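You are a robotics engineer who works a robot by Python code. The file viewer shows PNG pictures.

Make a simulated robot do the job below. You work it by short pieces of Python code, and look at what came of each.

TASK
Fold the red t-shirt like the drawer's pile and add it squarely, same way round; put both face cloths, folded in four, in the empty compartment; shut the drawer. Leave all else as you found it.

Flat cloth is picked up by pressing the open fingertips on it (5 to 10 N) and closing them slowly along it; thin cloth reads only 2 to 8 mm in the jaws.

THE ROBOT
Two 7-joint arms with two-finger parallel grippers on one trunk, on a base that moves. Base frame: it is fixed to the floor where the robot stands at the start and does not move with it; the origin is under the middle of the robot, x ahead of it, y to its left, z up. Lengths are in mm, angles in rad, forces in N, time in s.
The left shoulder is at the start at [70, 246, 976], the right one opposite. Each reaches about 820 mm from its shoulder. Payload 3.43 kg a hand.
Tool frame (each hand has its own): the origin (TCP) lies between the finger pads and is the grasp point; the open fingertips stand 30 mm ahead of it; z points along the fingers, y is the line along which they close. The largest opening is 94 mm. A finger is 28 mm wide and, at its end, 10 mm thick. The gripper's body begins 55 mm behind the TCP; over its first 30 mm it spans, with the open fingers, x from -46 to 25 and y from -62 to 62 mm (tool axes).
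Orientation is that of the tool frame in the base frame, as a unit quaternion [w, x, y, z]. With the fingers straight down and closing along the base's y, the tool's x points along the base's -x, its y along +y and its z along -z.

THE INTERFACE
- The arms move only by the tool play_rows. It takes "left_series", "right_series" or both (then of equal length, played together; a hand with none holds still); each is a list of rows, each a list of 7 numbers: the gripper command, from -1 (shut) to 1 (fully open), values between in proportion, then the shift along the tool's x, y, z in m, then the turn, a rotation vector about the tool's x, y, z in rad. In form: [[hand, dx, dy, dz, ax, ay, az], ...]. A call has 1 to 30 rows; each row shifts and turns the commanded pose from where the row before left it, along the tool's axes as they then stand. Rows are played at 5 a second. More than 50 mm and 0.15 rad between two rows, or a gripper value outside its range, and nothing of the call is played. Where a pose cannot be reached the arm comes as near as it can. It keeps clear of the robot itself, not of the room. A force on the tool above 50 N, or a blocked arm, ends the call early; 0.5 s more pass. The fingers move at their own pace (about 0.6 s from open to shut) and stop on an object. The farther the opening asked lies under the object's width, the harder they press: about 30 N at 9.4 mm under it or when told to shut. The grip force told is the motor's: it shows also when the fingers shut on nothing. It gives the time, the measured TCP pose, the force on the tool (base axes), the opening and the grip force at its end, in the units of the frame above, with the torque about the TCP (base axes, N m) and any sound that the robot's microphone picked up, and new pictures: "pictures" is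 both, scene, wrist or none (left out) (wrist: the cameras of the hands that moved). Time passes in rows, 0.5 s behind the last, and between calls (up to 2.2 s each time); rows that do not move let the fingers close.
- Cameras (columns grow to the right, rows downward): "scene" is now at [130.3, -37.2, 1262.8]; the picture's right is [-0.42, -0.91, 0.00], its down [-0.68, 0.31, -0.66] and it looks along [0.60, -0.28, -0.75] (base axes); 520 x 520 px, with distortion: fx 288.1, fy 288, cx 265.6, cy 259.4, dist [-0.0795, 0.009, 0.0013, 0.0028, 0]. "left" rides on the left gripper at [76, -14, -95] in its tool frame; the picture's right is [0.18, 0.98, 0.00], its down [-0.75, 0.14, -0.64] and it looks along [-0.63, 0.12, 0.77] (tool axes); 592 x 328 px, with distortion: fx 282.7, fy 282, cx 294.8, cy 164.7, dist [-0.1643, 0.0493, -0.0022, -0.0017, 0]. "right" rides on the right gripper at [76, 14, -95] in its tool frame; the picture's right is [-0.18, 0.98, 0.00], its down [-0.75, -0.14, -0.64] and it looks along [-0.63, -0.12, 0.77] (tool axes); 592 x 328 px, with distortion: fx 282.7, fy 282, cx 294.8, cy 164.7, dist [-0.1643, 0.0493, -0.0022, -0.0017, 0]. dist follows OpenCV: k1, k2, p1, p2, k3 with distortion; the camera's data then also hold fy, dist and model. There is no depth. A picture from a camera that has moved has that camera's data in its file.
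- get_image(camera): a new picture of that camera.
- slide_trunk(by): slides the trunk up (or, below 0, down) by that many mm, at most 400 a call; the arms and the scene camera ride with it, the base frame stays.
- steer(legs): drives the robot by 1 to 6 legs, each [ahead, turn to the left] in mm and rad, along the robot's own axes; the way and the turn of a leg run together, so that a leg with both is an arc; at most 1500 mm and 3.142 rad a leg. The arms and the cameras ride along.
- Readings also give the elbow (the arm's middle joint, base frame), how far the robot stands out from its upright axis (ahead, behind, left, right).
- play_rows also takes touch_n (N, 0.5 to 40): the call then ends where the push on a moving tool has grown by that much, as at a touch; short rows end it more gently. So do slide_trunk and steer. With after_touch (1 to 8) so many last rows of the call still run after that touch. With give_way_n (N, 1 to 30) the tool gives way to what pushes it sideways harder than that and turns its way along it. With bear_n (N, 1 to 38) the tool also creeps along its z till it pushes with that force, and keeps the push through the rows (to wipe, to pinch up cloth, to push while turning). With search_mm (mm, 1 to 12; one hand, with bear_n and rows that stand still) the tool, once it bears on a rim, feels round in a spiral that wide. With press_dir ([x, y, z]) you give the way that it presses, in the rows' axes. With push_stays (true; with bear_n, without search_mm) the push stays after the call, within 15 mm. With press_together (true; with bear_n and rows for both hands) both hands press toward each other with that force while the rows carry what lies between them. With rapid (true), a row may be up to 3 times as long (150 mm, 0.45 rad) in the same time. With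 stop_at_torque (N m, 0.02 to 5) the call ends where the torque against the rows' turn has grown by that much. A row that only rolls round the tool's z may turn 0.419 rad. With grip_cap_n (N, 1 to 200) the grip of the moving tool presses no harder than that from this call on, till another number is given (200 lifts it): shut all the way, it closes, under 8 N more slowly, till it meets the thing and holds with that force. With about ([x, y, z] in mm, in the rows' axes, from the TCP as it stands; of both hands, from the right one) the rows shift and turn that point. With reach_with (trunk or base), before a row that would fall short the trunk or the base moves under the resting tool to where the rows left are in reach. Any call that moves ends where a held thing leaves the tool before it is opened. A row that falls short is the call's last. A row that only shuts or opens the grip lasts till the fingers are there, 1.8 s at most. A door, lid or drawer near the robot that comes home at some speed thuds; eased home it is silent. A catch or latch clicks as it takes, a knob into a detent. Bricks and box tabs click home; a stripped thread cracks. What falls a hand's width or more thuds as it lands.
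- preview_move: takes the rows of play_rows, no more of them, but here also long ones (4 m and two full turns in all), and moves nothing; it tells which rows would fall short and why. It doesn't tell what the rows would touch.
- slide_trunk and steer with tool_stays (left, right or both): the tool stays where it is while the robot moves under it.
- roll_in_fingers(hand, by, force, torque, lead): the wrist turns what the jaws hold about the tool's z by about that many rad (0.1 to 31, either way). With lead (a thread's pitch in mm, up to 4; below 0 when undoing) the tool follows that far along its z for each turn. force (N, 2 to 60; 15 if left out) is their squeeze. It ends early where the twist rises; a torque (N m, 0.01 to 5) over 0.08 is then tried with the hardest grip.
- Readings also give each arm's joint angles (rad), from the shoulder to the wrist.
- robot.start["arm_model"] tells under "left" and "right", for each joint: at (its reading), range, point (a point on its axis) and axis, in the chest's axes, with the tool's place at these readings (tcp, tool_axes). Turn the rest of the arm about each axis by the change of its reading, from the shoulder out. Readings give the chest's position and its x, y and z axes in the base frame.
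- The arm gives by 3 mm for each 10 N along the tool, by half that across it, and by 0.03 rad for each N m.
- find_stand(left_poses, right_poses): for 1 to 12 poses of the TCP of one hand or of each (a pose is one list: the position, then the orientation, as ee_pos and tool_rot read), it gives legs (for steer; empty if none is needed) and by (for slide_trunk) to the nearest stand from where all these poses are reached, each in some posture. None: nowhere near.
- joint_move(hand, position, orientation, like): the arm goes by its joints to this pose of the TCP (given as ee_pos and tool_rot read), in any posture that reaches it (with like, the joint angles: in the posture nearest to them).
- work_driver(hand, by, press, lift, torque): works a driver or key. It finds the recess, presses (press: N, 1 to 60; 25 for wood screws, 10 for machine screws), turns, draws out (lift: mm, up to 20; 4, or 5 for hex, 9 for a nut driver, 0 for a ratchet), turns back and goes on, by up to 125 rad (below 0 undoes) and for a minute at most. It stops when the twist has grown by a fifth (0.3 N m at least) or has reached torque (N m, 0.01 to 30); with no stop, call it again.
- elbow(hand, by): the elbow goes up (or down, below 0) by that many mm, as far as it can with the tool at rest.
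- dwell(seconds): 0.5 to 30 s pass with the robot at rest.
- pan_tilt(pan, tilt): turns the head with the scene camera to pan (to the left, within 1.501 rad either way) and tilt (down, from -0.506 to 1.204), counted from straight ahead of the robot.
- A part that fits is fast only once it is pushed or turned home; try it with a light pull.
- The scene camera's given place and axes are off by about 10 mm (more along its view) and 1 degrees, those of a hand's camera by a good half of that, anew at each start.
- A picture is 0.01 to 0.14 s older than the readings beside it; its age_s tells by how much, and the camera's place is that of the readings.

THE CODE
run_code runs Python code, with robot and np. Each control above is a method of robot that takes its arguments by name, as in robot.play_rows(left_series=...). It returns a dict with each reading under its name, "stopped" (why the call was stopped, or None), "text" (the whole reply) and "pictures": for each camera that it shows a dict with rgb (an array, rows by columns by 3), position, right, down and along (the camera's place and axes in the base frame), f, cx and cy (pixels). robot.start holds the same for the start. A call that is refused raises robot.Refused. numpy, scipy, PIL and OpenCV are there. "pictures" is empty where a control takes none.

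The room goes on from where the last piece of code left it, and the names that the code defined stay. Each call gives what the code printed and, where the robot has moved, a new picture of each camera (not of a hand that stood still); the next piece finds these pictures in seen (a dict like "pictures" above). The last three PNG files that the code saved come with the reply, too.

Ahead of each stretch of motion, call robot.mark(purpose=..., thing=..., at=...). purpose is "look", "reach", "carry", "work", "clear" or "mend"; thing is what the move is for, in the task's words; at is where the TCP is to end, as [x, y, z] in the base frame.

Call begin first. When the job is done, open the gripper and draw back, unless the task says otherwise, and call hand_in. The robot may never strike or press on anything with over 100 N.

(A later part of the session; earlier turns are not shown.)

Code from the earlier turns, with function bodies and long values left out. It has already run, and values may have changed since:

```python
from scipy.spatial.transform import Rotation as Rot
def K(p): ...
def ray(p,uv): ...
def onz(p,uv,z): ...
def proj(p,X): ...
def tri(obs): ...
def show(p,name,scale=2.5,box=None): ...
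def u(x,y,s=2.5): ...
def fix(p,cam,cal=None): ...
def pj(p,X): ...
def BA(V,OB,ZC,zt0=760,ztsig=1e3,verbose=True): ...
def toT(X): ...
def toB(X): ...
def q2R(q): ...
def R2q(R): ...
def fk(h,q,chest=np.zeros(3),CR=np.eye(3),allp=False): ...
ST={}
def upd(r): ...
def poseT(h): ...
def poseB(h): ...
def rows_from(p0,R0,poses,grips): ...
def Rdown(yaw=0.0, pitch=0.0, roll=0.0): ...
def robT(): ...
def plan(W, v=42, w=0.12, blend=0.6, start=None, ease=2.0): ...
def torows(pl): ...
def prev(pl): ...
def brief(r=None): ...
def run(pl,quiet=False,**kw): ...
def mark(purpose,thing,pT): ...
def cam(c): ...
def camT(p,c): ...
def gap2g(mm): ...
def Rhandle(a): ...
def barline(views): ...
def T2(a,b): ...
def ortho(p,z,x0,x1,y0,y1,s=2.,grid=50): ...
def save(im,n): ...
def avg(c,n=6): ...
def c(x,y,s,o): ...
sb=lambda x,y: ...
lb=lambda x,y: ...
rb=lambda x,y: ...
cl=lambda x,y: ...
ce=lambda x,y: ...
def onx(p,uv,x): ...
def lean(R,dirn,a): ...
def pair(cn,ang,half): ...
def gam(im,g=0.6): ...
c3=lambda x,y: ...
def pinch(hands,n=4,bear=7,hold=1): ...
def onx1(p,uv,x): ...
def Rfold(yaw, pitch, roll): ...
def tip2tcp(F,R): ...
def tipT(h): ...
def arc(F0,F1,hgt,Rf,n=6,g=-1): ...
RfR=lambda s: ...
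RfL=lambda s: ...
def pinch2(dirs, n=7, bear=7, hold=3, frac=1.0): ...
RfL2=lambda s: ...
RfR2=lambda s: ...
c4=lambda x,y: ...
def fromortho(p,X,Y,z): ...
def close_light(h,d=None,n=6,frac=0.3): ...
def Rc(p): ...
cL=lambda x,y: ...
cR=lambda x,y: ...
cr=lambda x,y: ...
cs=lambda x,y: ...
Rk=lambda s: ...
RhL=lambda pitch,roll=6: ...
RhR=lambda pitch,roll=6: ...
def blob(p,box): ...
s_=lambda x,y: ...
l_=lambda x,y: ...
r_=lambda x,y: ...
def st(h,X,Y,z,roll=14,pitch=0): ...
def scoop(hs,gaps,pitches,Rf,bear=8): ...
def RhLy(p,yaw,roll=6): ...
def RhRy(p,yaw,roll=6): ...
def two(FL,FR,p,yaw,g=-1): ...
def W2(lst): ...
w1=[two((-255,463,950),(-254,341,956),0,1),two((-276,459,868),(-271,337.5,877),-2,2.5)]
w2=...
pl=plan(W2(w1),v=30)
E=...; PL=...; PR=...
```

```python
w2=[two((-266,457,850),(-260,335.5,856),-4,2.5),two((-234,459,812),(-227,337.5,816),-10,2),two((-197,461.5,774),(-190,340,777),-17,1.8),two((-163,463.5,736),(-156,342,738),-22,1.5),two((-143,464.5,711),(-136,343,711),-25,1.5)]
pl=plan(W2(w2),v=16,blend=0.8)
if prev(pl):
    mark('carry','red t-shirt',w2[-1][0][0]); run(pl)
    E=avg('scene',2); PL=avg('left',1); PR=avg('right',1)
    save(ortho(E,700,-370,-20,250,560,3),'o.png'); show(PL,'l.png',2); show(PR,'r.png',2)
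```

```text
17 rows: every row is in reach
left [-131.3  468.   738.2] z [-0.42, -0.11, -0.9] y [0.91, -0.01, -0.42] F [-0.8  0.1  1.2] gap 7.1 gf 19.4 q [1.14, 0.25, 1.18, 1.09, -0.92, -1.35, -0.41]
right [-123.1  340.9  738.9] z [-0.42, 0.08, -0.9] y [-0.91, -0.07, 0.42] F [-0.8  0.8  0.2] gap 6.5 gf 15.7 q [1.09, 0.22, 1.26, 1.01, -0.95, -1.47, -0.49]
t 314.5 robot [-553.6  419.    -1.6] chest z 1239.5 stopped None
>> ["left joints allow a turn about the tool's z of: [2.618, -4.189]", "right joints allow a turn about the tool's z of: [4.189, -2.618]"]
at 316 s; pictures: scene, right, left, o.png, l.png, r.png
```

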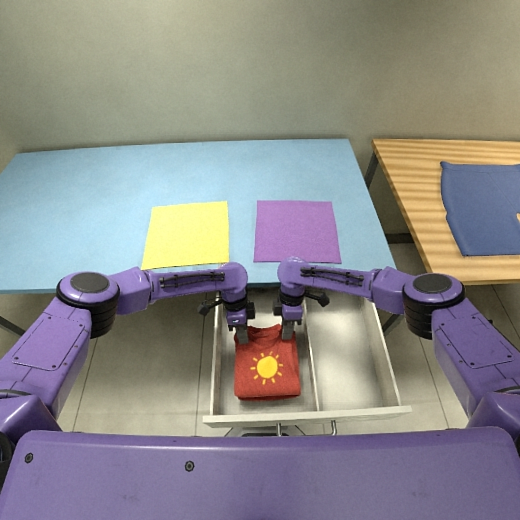

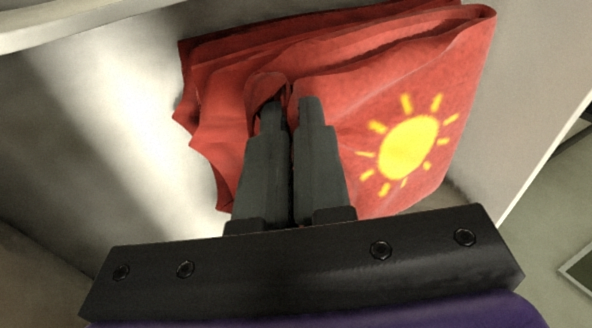

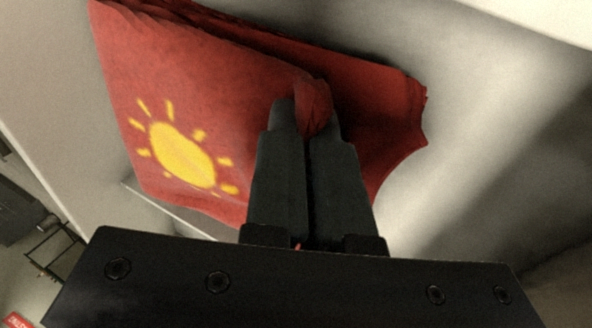

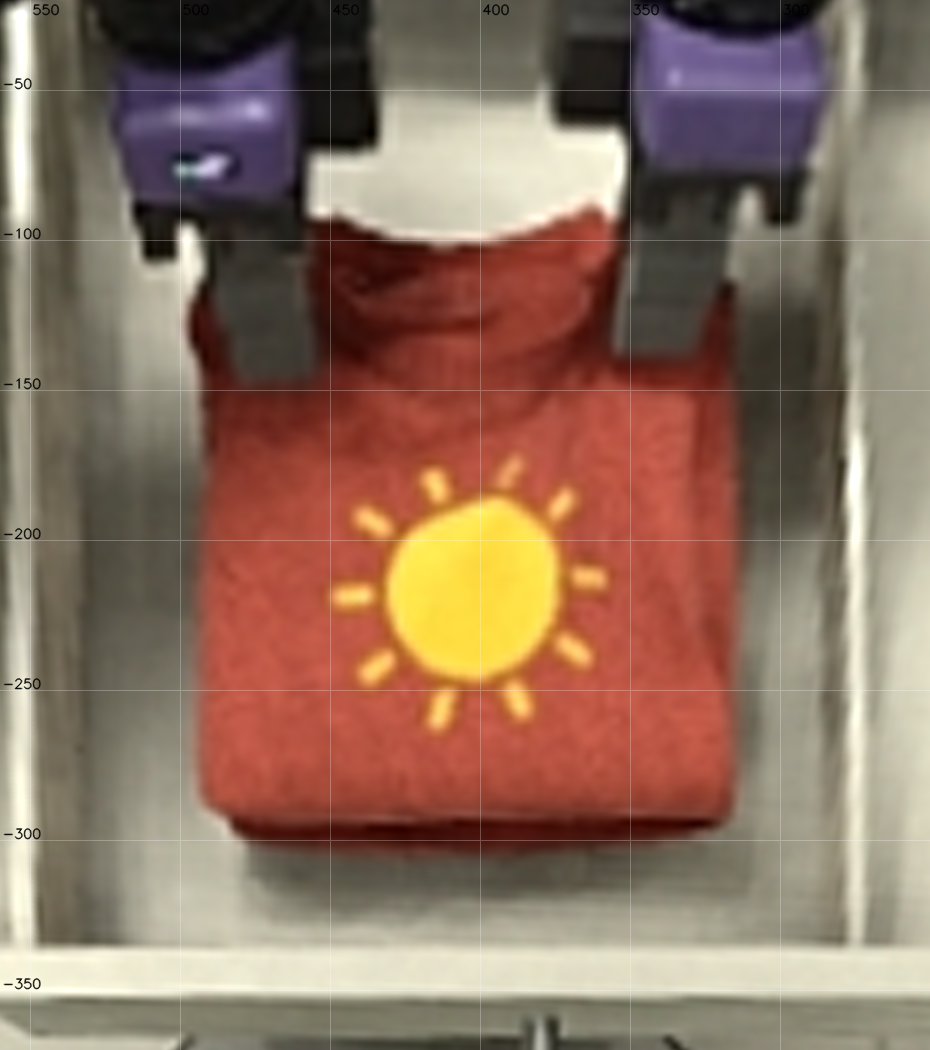

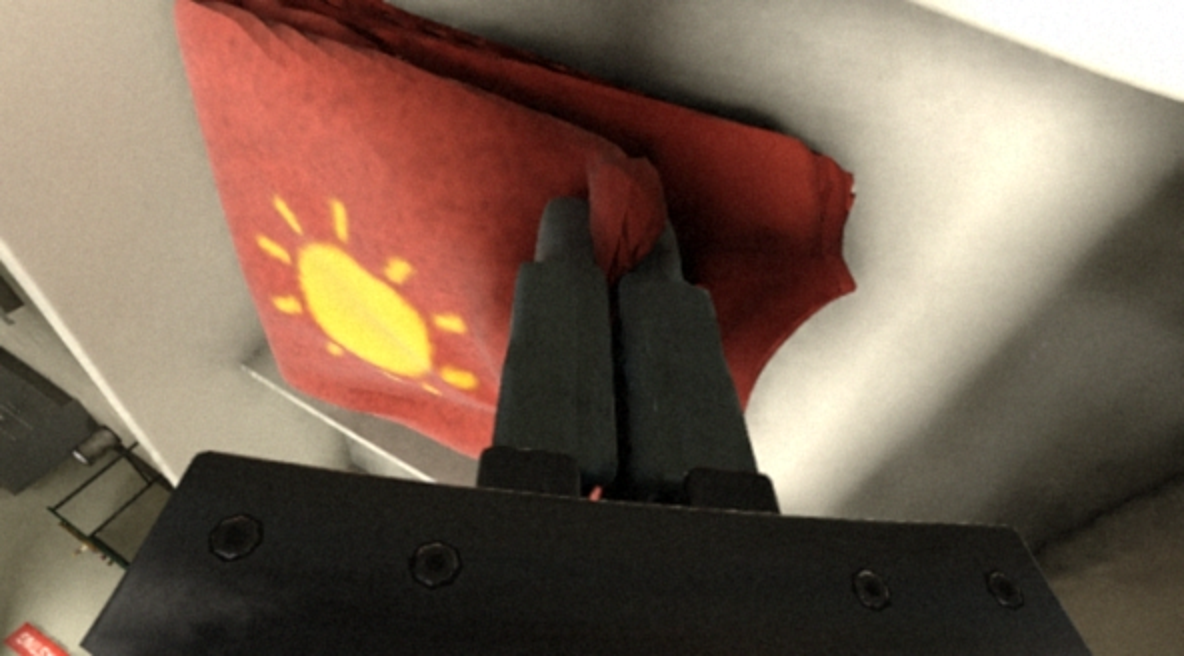

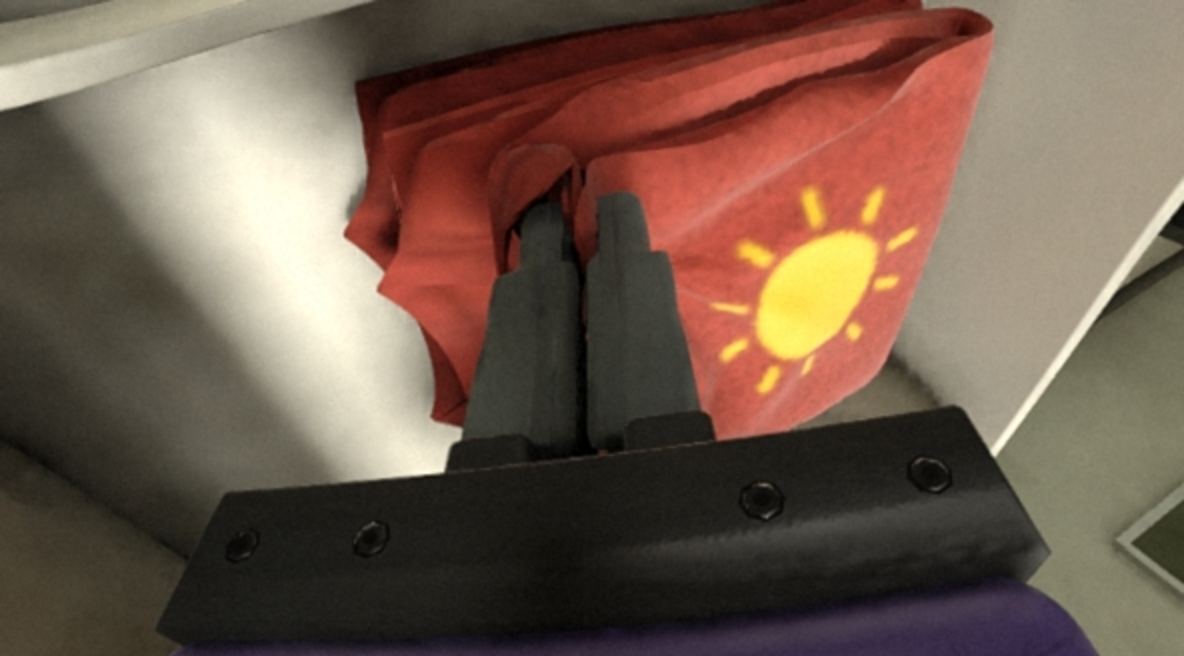

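```python
g=gap2g(28)
w3=[two((-146,464.5,700),(-141,343,700),-25,1.3),two((-137,464.5,699),(-132,343,699),-25,1.3,g),two((-122,464.5,718),(-118,343,718),-21,1.3,g),two((-104,464.5,733),(-101,343,733),-12,1.3,g)]
pl=plan(W2(w3),v=[8,3,9,10],blend=0.5,ease=1.5)
if prev(pl):
    mark('clear','red t-shirt',w3[-1][0][0]); run(pl)
    E=avg('scene',2); PL=avg('left',1); PR=avg('right',1)
    save(ortho(E,700,-370,-20,250,560,3),'o.png'); show(PL,'l.png',2); show(PR,'r.png',2)
```

```text
11 rows: every row is in reach
left [-98.1 467.9 762. ] z [-0.21, -0.11, -0.97] y [0.98, 0.0, -0.21] F [-0.7  0.1  0. ] gap 28.5 gf 0.1 q [1.24, 0.32, 1.14, 1.26, -1.14, -1.18, -0.3]
right [-93.9 339.8 762.3] z [-0.21, 0.09, -0.97] y [-0.98, -0.04, 0.21] F [-0.8  0.5 -0.4] gap 27.9 gf 0.1 q [1.18, 0.33, 1.24, 1.23, -1.18, -1.27, -0.38]
t 319.0 robot [-553.6  419.    -1.6] chest z 1239.7 stopped None
>> ["left joints allow a turn about the tool's z of: [2.793, -4.363]", "right joints allow a turn about the tool's z of: [4.363, -2.618]"]
at 319 s; pictures: scene, right, left, o.png, l.png, r.png
```

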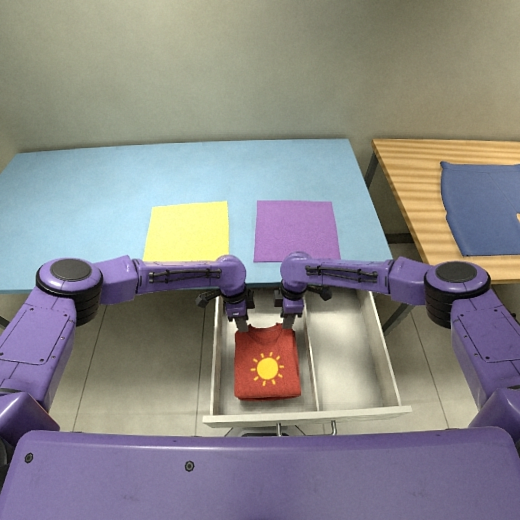

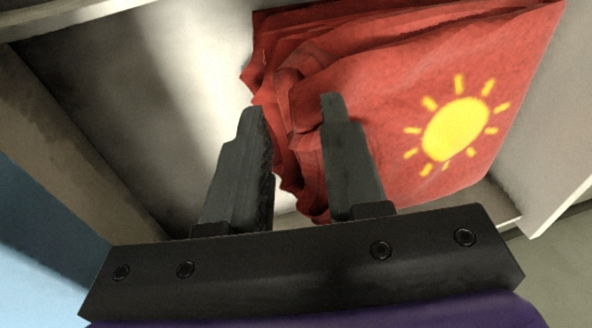

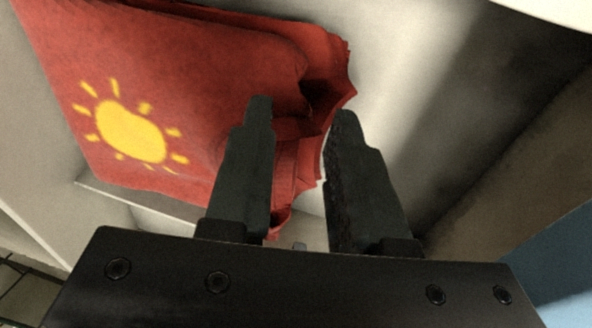

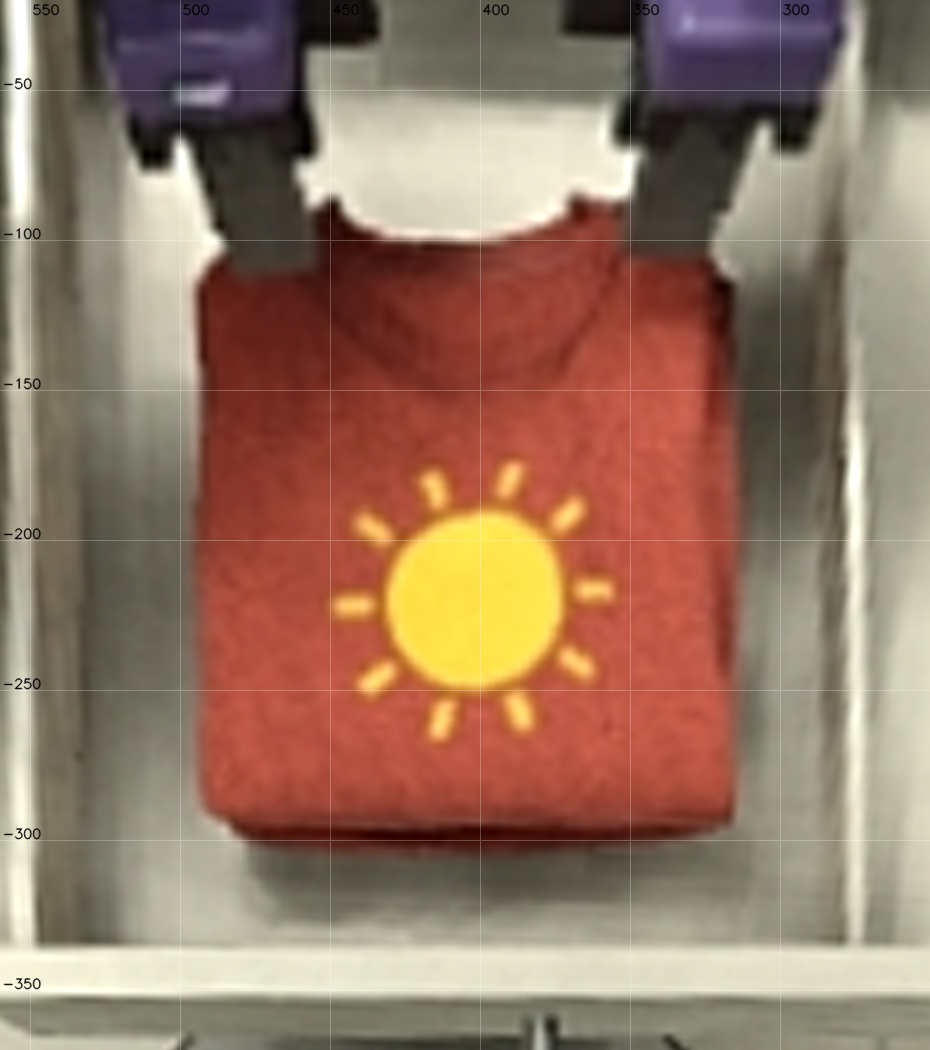

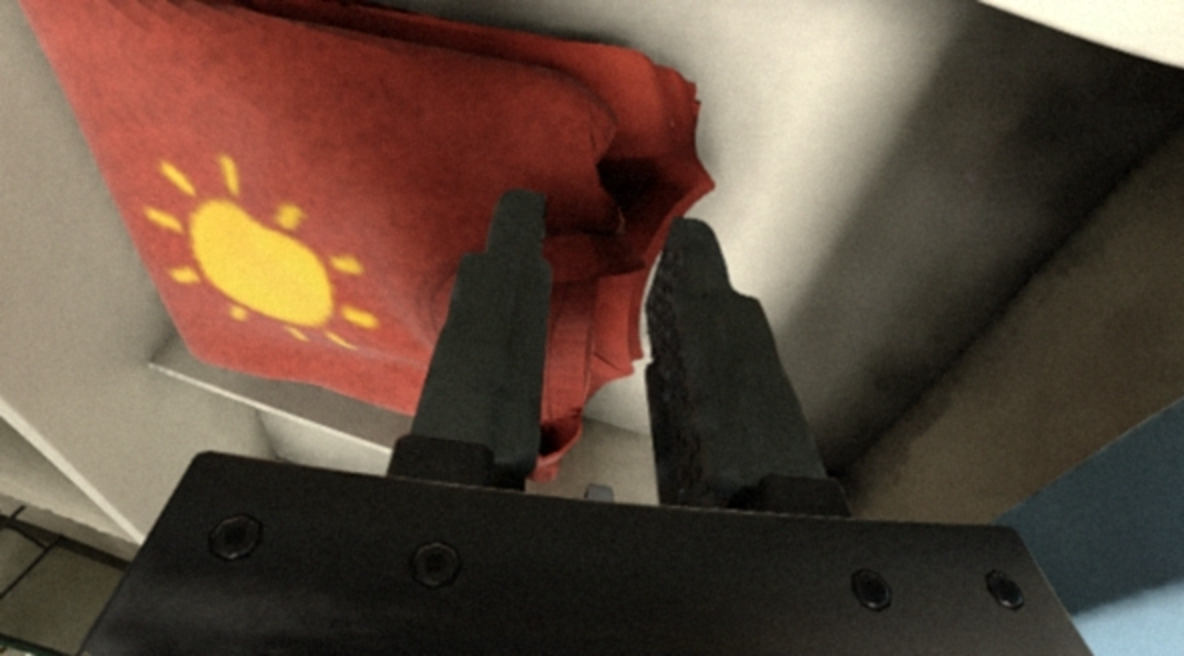

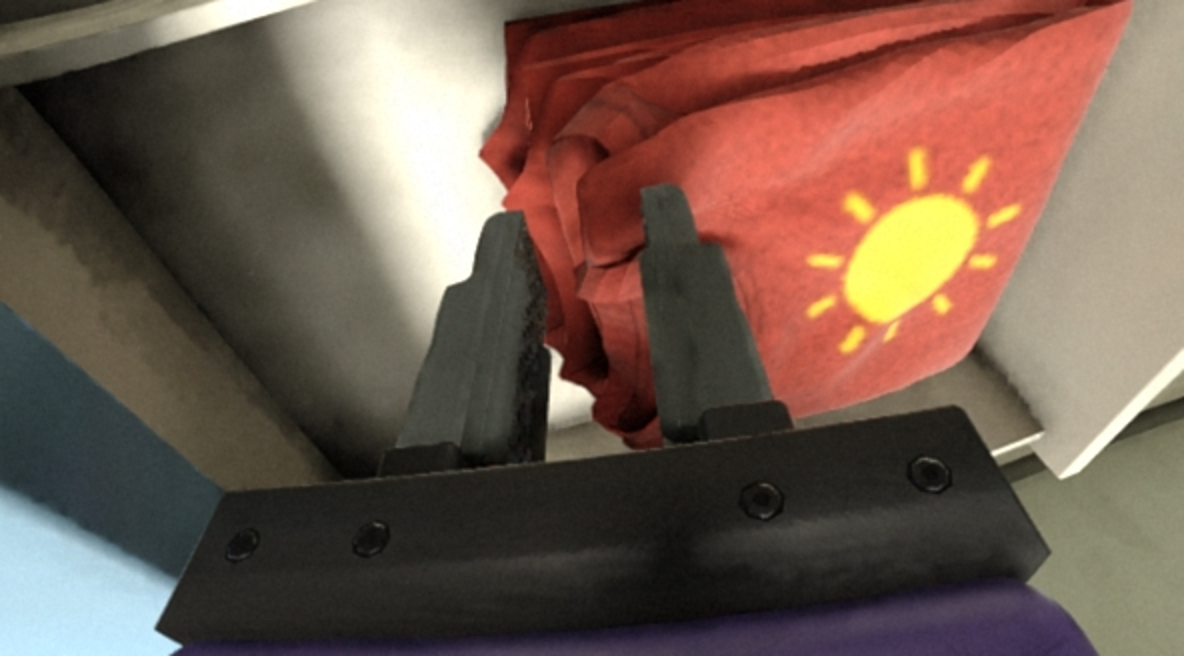

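```python
PL=avg('left',4); PR=avg('right',4)
def g_(p,ga=0.55): return (255*(p['rgb']/255.)**ga).astype('u1')
show(g_(PL),'l.png',4.5,(200,0,420,250)); show(g_(PR,0.75),'r.png',4.5,(200,0,420,250))
```

```text
at 319 s; pictures: l.png, r.png
```

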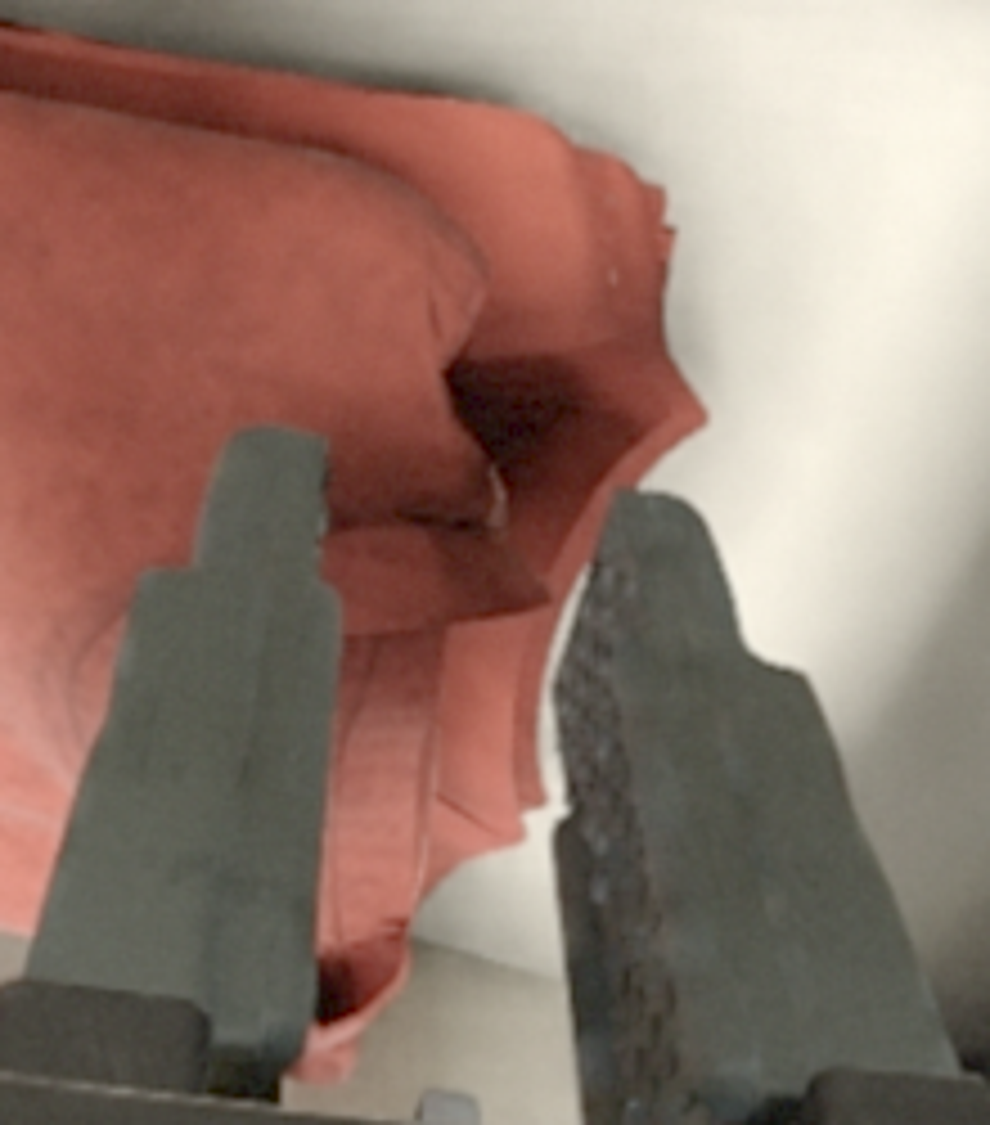

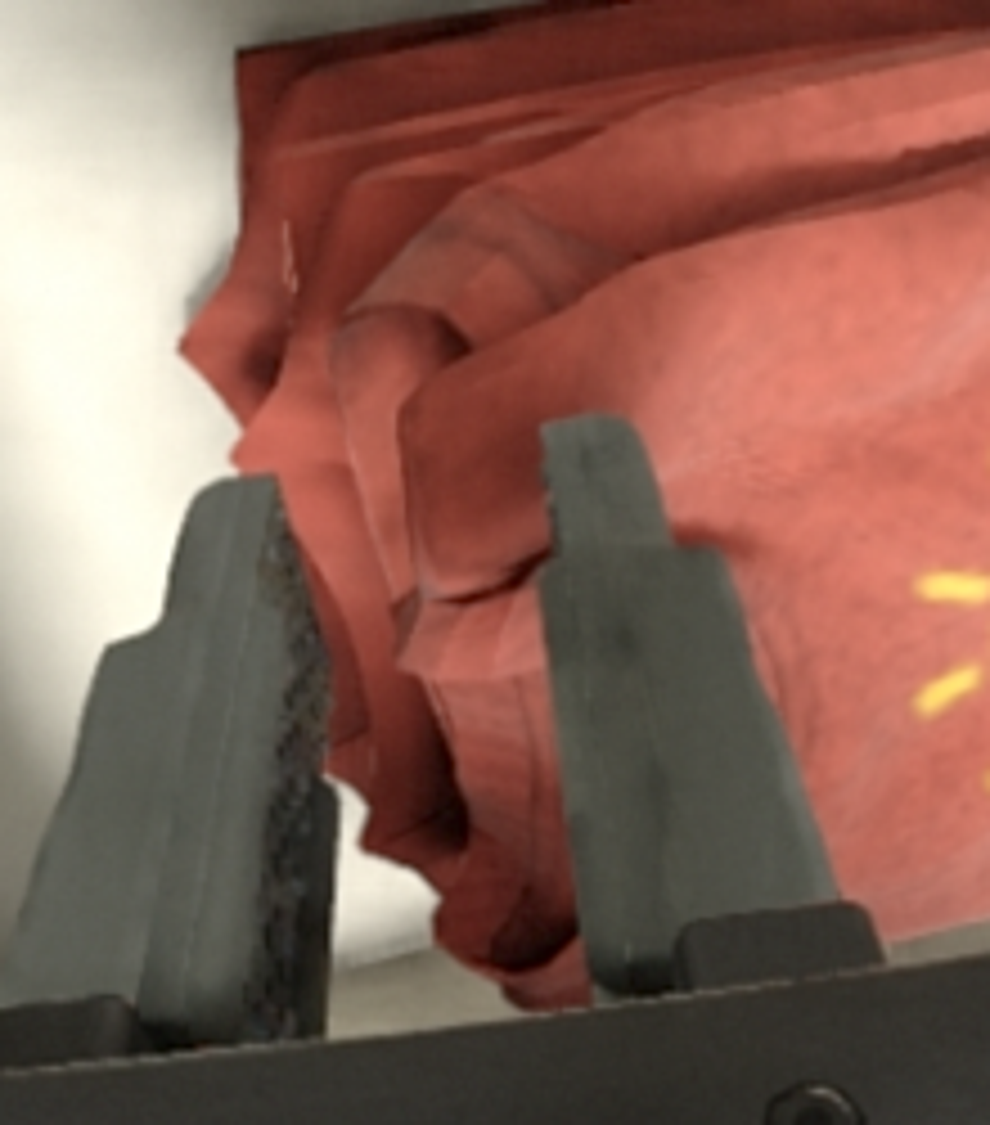

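```python
def uvE(X,Y,z=700): return proj(E,np.array([X,Y,z],float))
print(tri([(E,uvE(-85,450)),(PL,np.array([322,132.]))]))
print(tri([(E,uvE(-85,450)),(PL,np.array([311,115.]))]))
print(tri([(E,uvE(-86,368)),(PR,np.array([200+400/4.5,662/4.5]))]))
print(tri([(PL,np.array([322,132.])),(PR,np.array([200+505/4.5,995/4.5]))]))
print(tri([(PL,np.array([200+350/4.5,1075/4.5])),(PR,np.array([200+400/4.5,662/4.5]))]))
# sun centre height
print(tri([(E,uvE(-220,402)),(PL,np.array([130,132.])),(PR,np.array([455,130.]))]))
print(tri([(E,uvE(-217,362)),(PR,np.array([918/2,168/2.]))]),tri([(E,uvE(-222,442)),(PL,np.array([231/2,175/2.]))]))
```

```text
(array([-90.5, 449.4, 713.1]), [array([ 0., -0.]), array([-0.1, -0.2])])
(array([-94.6, 452.3, 710. ]), [array([-0.9,  1.7]), array([6. , 7.8])])
(array([-95.7, 369.2, 722.5]), [array([0. , 0.1]), array([-0.2,  0.2])])
(array([-96.3, 455.6, 721.9]), [array([-10. ,  -2.3]), array([-6.3,  2. ])])
(array([-96. , 358.1, 735.1]), [array([1.5, 0.3]), array([ 2.1, -0.5])])
(array([-224.3,  402. ,  715.1]), [array([0.1, 0.1]), array([-1.4,  0.4]), array([-1.7,  0.1])])
(array([-220.4,  362.5,  711.9]), [array([0.1, 0.1]), array([-0.3,  0.5])]) (array([-225.3,  440.8,  715. ]), [array([ 0.2, -0.2]), array([-0.8, -1.2])])
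at 319 s; pictures: none, as the robot has not moved
```

```python
def RLp(p,yaw,roll=0): return RhLy(p,yaw,roll)
def RRp(p,yaw,roll=0): return RhRy(p,yaw,roll)
g=gap2g(42)
def P(F,R,g=None): return (tip2tcp(F,R),R,g)
W={'left':[P((-100,464,790),RhLy(-4,0,5)),P((-62,418,880),RLp(3,-3),g)],
   'right':[P((-100,338,790),RhRy(-4,0,5)),P((-74,189,880),RRp(3,-3),g)]}
pl=plan(W,v=[30,40])
if prev(pl):
    mark('reach','purple face cloth',W['left'][-1][0]); run(pl)
    E=avg('scene',2); PL=avg('left',1); PR=avg('right',1)
    save(ortho(E,712,-370,-20,250,560,3),'o.png'); show(PL,'l.png',2); show(PR,'r.png',2)
print(ST.keys())
```

```text
9 rows: every row is in reach
left [-63.1 418.  910.1] z [0.05, -0.01, -1.0] y [1.0, -0.06, 0.05] F [-0.3  0.4 -0.1] gap 42.7 gf 0.1 q [1.6, 0.26, 1.14, 1.53, -1.21, -1.33, 0.06]
right [-76.4 189.  909.4] z [0.05, 0.0, -1.0] y [-1.0, 0.05, -0.05] F [ 0.1 -0.2  0.2] gap 40.9 gf 0.1 q [1.57, 0.9, 1.17, 1.84, -1.34, -1.36, -0.18]
t 321.6 robot [-553.6  419.    -1.6] chest z 1240.5 stopped None
>> ["left joints allow a turn about the tool's z of: [3.142, -3.665]", "right joints allow a turn about the tool's z of: [3.142, -2.793]"]
dict_keys(['stopped', 't', 'left_ee_pos', 'left_tool_rot', 'left_contact_force', 'left_wrist_torque', 'left_finger_gap', 'left_grip_force', 'left_joint angles', 'left_elbow', 'right_ee_pos', 'right_tool_rot', 'right_contact_force', 'right_wrist_torque', 'right_finger_gap', 'right_grip_force', 'right_joint angles', 'right_elbow', 'trunk travel left (down, up)', 'robot x, y, heading', 'stands out', 'chest position', 'chest axes', 'head pan, tilt', 'arm_model', "right joints allow a turn about the tool's z of", 'left_mean force', 'right_mean force', 'cut short', "left joints allow a turn about the tool's z of", 'stopped in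 row 4 (right hand)', 'stopped in row 6 (right hand)', 'stopped in row 5 (right hand)', 'right hand out of reach, approached as far as the arm can'])
at 322 s; pictures: scene, right, left, o.png, l.png, r.png
```

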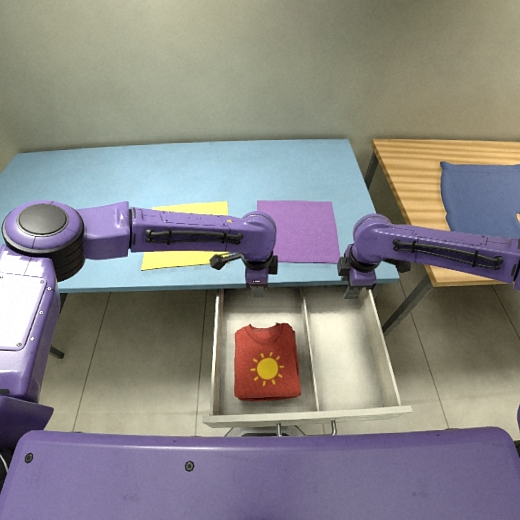

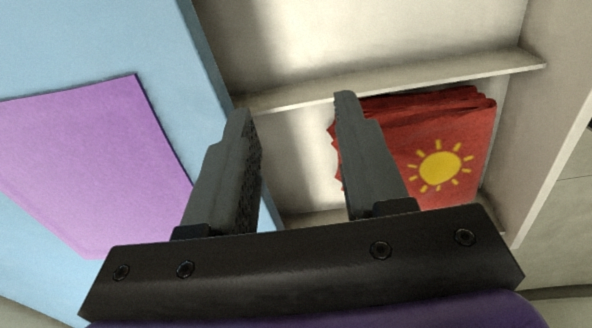

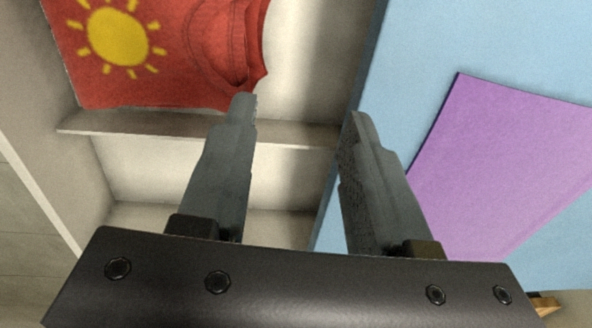

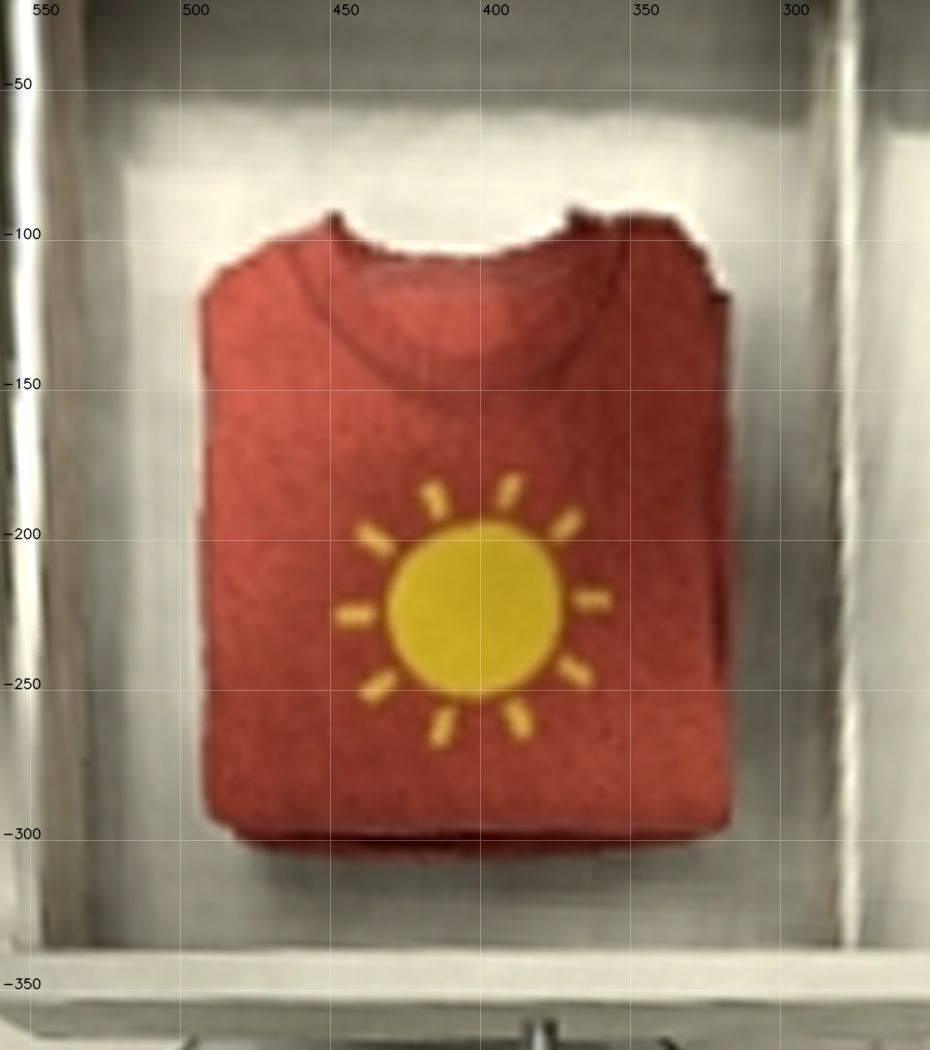

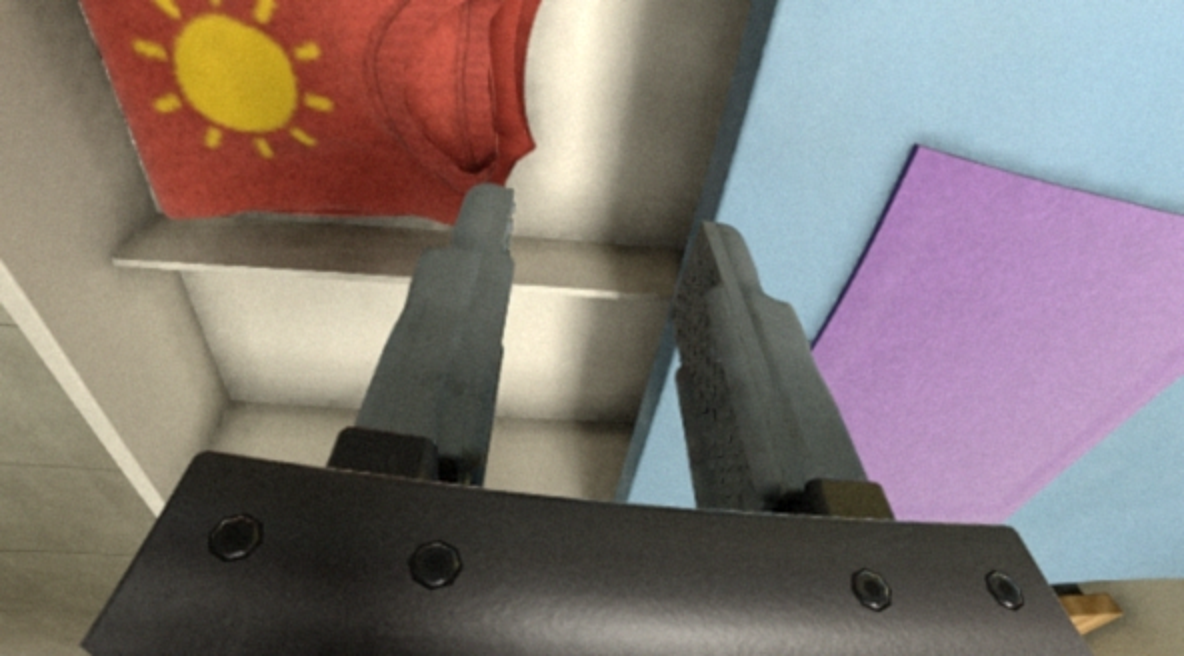

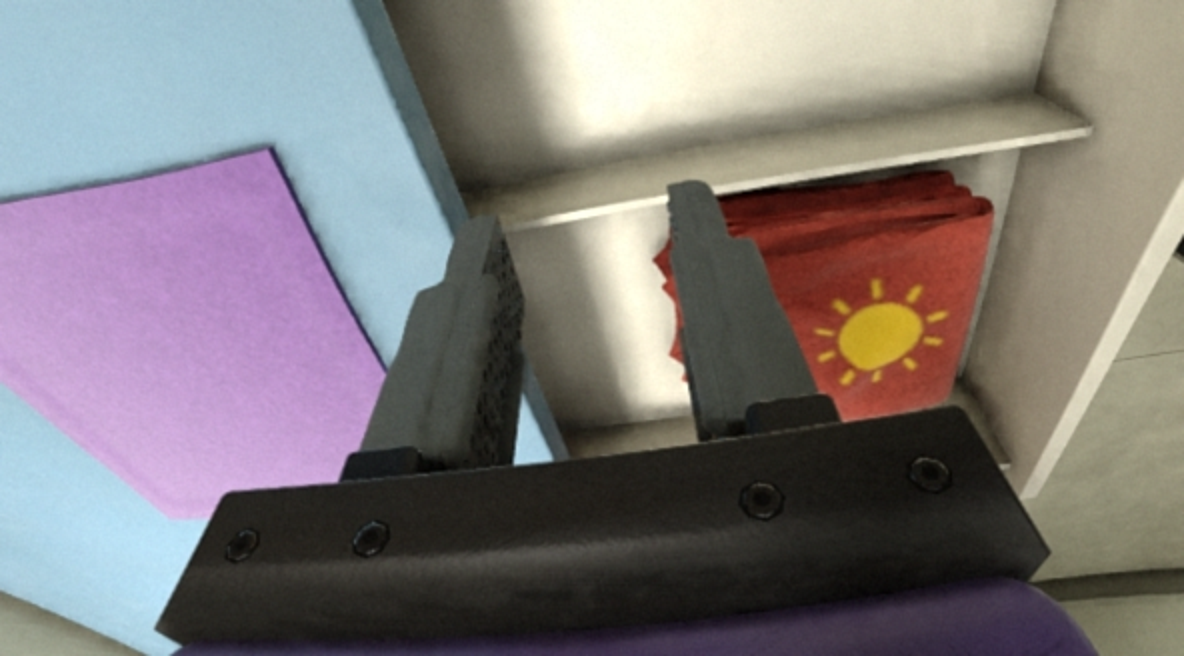

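```python
print('purple NL',onz(PL,(458.5,72),800),'NR',onz(PR,(136.5,74),800))
print('divider top',onz(PR,(545,65),750),onz(PR,(250,113),750),onz(PL,(57,131),750),onz(PL,(335,148),750))
Eold=E
save(ortho(E,632,-400,50,20,320,2.5),'o.png')
mark('reach','purple face cloth',poseT('left')[0]+[125,-3,0])
r=upd(robot.steer(legs=[[125,0]])); brief(r)
E=avg('scene',2); PL=avg('left',2); PR=avg('right',2)
show(PL,'l.png',2); show(PR,'r.png',2)
```

```text
purple NL [ 71.5 430.7 800. ] NR [ 53.6 165.2 800. ]
divider top [-306.   251.4  750. ] [ -7.8 247.8 750. ] [-299.1  308.3  750. ] [  5.4 310.2 750. ]
left [ 66.6 413.2 909.2] z [0.05, -0.01, -1.0] y [1.0, -0.06, 0.05] F [-0.3  0.6  0.4] gap 42.7 gf 0.1 q [1.6, 0.26, 1.14, 1.53, -1.21, -1.33, 0.06]
right [ 52.9 184.2 908.5] z [0.05, 0.0, -1.0] y [-1.0, 0.06, -0.05] F [ 0.4 -0.5  0.6] gap 40.9 gf 0.1 q [1.57, 0.9, 1.17, 1.84, -1.35, -1.36, -0.17]
t 323.3 robot [-420.8  418.6   -1.7] chest z 1240.4 stopped None
at 323 s; pictures: scene, right, left, o.png, l.png, r.png
```

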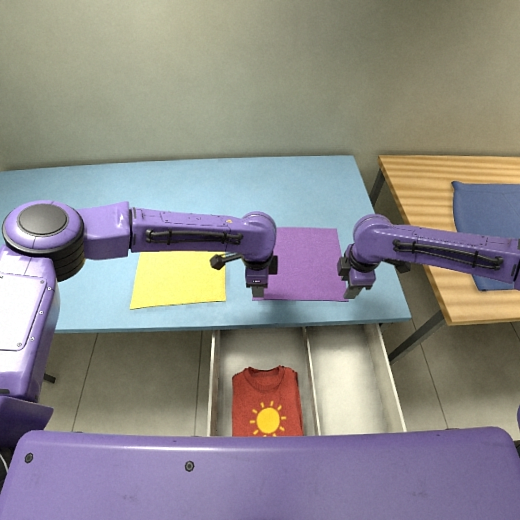

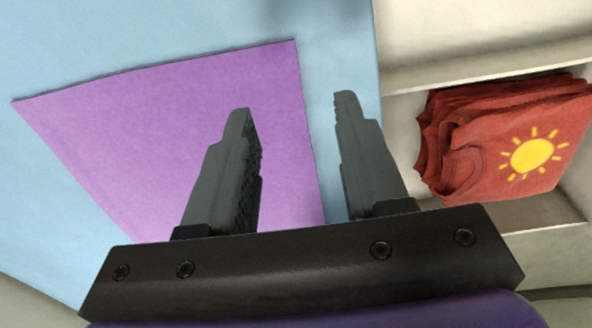

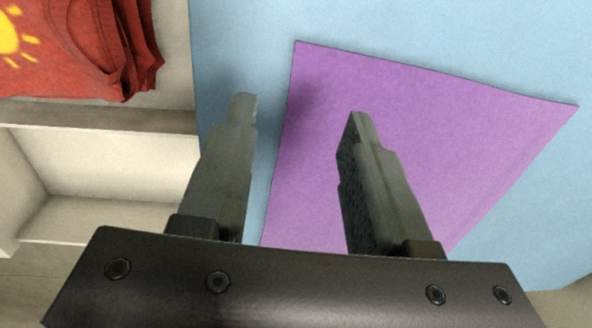

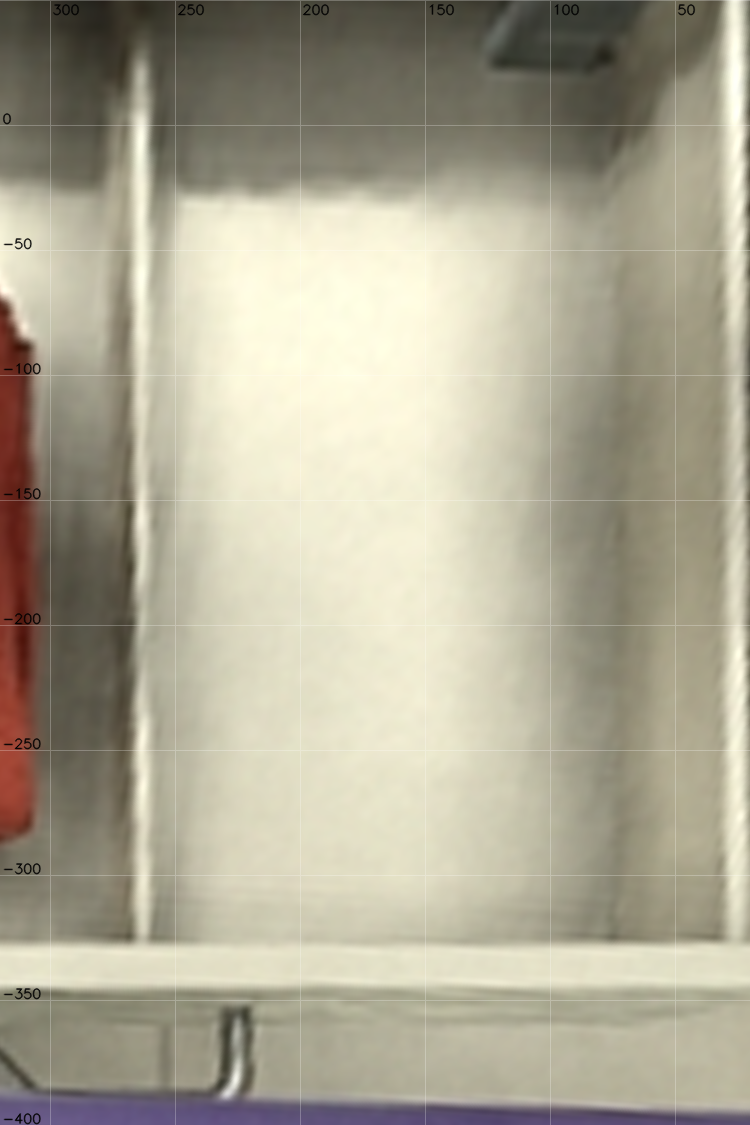

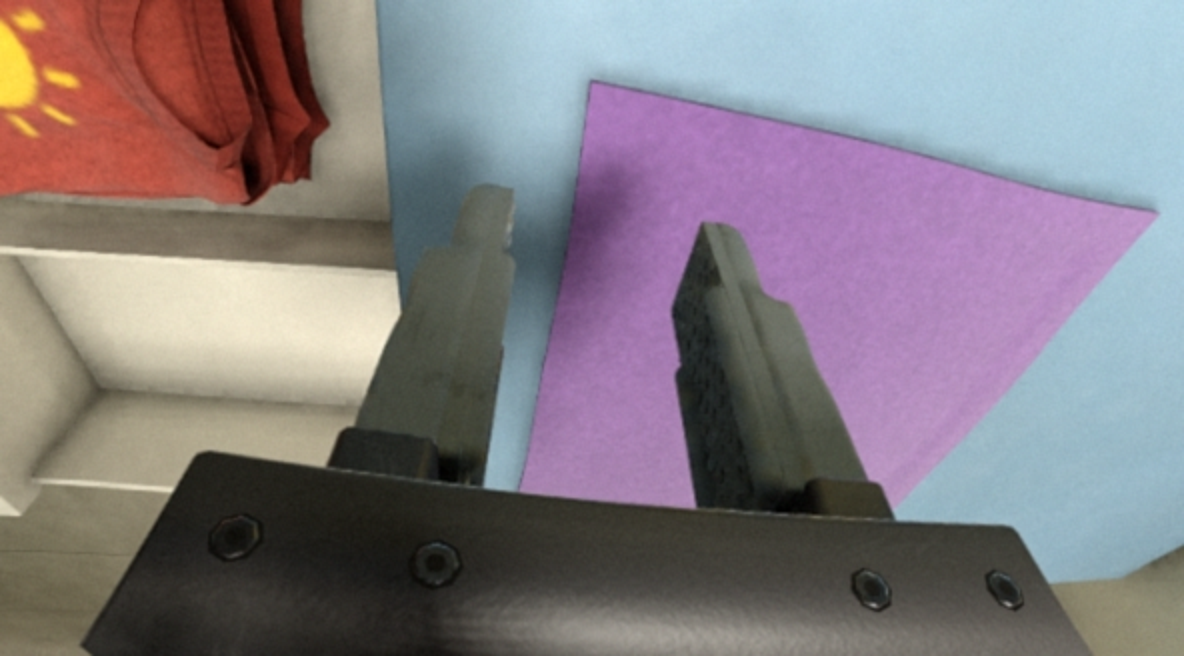

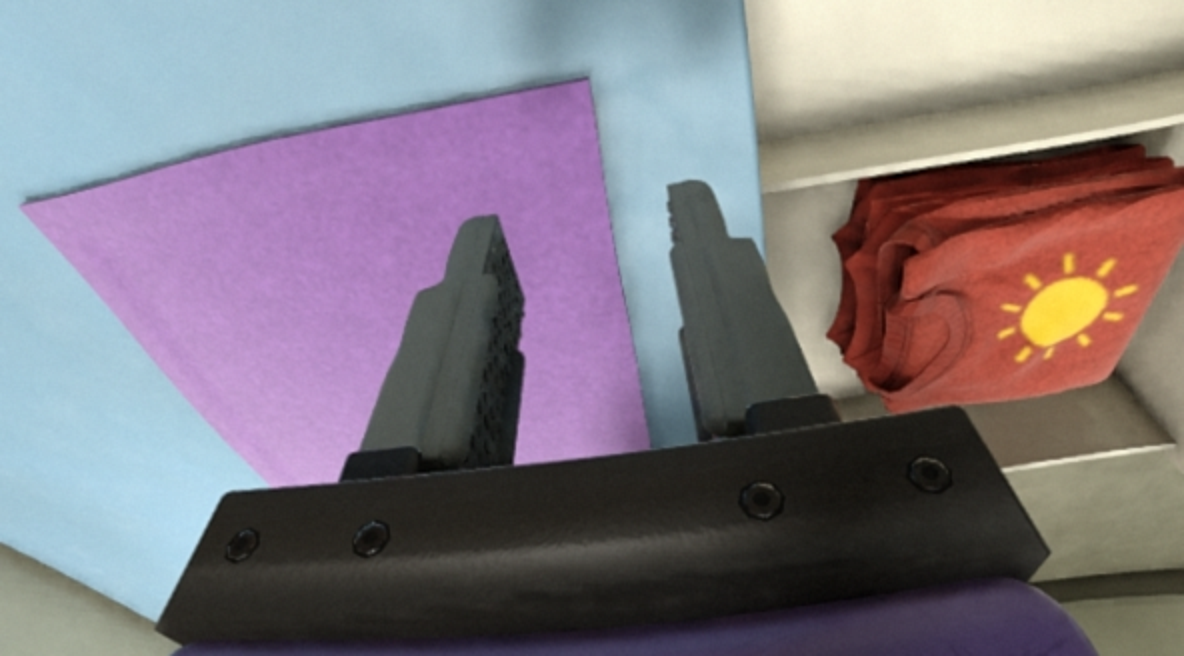

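```python
NL=onz(PL,(591/2,80/2),799.5); FL=onz(PL,(1158/2,213/2),799.5); eL=onz(PL,(522/2,490/2),799.5)
NR=onz(PR,(588/2,77/2),799.5); FR=onz(PR,(21/2,205/2),799.5); eR=onz(PR,(650/2,447/2),799.5)
print(NL,FL,eL,NR,FR,eR,np.linalg.norm(NL-NR),np.linalg.norm(NL-FL),np.linalg.norm(NR-FR))
def corner_pinch(NL,NR,inset=19,gap=42,out=6,z=801,pitch=3):
    e=(NL-NR); e[2]=0; e/=np.linalg.norm(e); n=np.array([e[1],-e[0],0]); yaw=np.degrees(np.arctan2(n[1],n[0]))
    FL_=NL-e*inset+n*(gap/2-out); FR_=NR+e*inset+n*(gap/2-out); FL_[2]=FR_[2]=z
    return FL_,FR_,yaw,n,e
FL_,FR_,yaw,n_,e_=corner_pinch(NL,NR); print(FL_,FR_,yaw)
def twoc(cn,yaw,half,p,g=-1,dz=0):
    a,b=pair(cn,np.radians(yaw),half); a=a+[0,0,dz/2]; b=b-[0,0,dz/2]
    return P(a,RLp(p,yaw),g),P(b,RRp(p,yaw),g)
half=np.linalg.norm(FL_-FR_)/2; print(half)
cn=(FL_+FR_)/2
seq=[twoc(cn,yaw,half,3,g),twoc([70,300,900],-2,half,0),twoc([75,315,1085],0,half,0),twoc([85,320,1060],0,half,0),twoc([215,320,935],0,half,10),twoc([130,320,870],0,half,25),twoc([70,320,808],0,half,35)]
print(prev(plan(W2(seq))))
```

```text
[ 70.4 430.8 799.5] [346.4 413.5 799.5] [ 60.  187.3 799.5] [ 53.2 165.3 799.5] [327.6 148.  799.5] [ 69.4 375.6 799.5] 266.04030285907123 276.5995698384958 275.0161891609316
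[ 84.1 410.9 801. ] [ 69.4 183.3 801. ] -3.7108406332772503
114.02015142953564
21 rows: every row is in reach
True
at 323 s; pictures: scene
```

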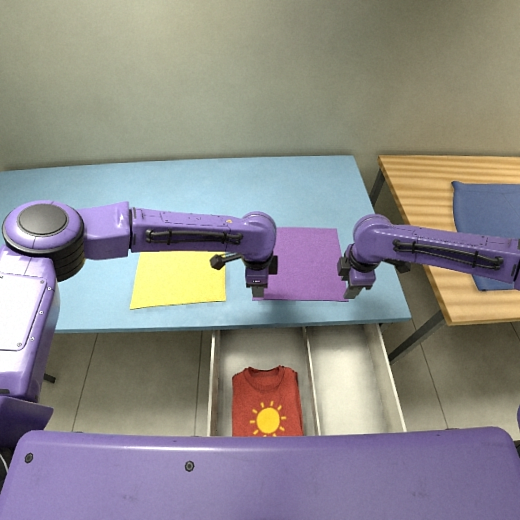

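```python
cn0=cn.copy(); cn0[2]=803
pl=plan(W2([twoc(cn0+[0,0,25],yaw,half,3,g),twoc(cn0,yaw,half,3,g)]),v=[25,14])
mark('reach','purple face cloth',pl['left'][-1][0]); run(pl,quiet=True)
mark('work','purple face cloth',pl['left'][-1][0])
pinch2({'left':-n_,'right':-n_},n=7,bear=7,hold=4)
PL=avg('left',1); PR=avg('right',1)
show(PL,'l.png',2); show(PR,'r.png',2)
```

```text
left [ 64.1 412.3 832.9] z [0.06, -0.01, -1.0] y [1.0, -0.06, 0.06] F [ 1.9 -0.6  7. ] gap 5.5 gf 21.1 q [1.45, 0.19, 1.08, 1.39, -1.34, -1.2, -0.0]
right [ 49.6 185.5 832.7] z [0.06, 0.0, -1.0] y [-1.0, 0.06, -0.06] F [ 2.3 -0.5  6.9] gap 8.6 gf 4.4 q [1.42, 0.81, 1.13, 1.71, -1.5, -1.18, -0.21]
t 328.1 robot [-420.8  418.6   -1.7] chest z 1240.5 stopped None
>> ['left_mean force: [0.95, -1.97, 7.42]', 'right_mean force: [1.23, -2.3, 7.52]', "left joints allow a turn about the tool's z of: [2.967, -3.665]", "right joints allow a turn about the tool's z of: [3.142, -2.793]"]
tips {'left': array([ 65.8, 412.2, 802.9]), 'right': array([ 51.4, 185.5, 802.8])}
at 328 s; pictures: scene, right, left, l.png, r.png
```

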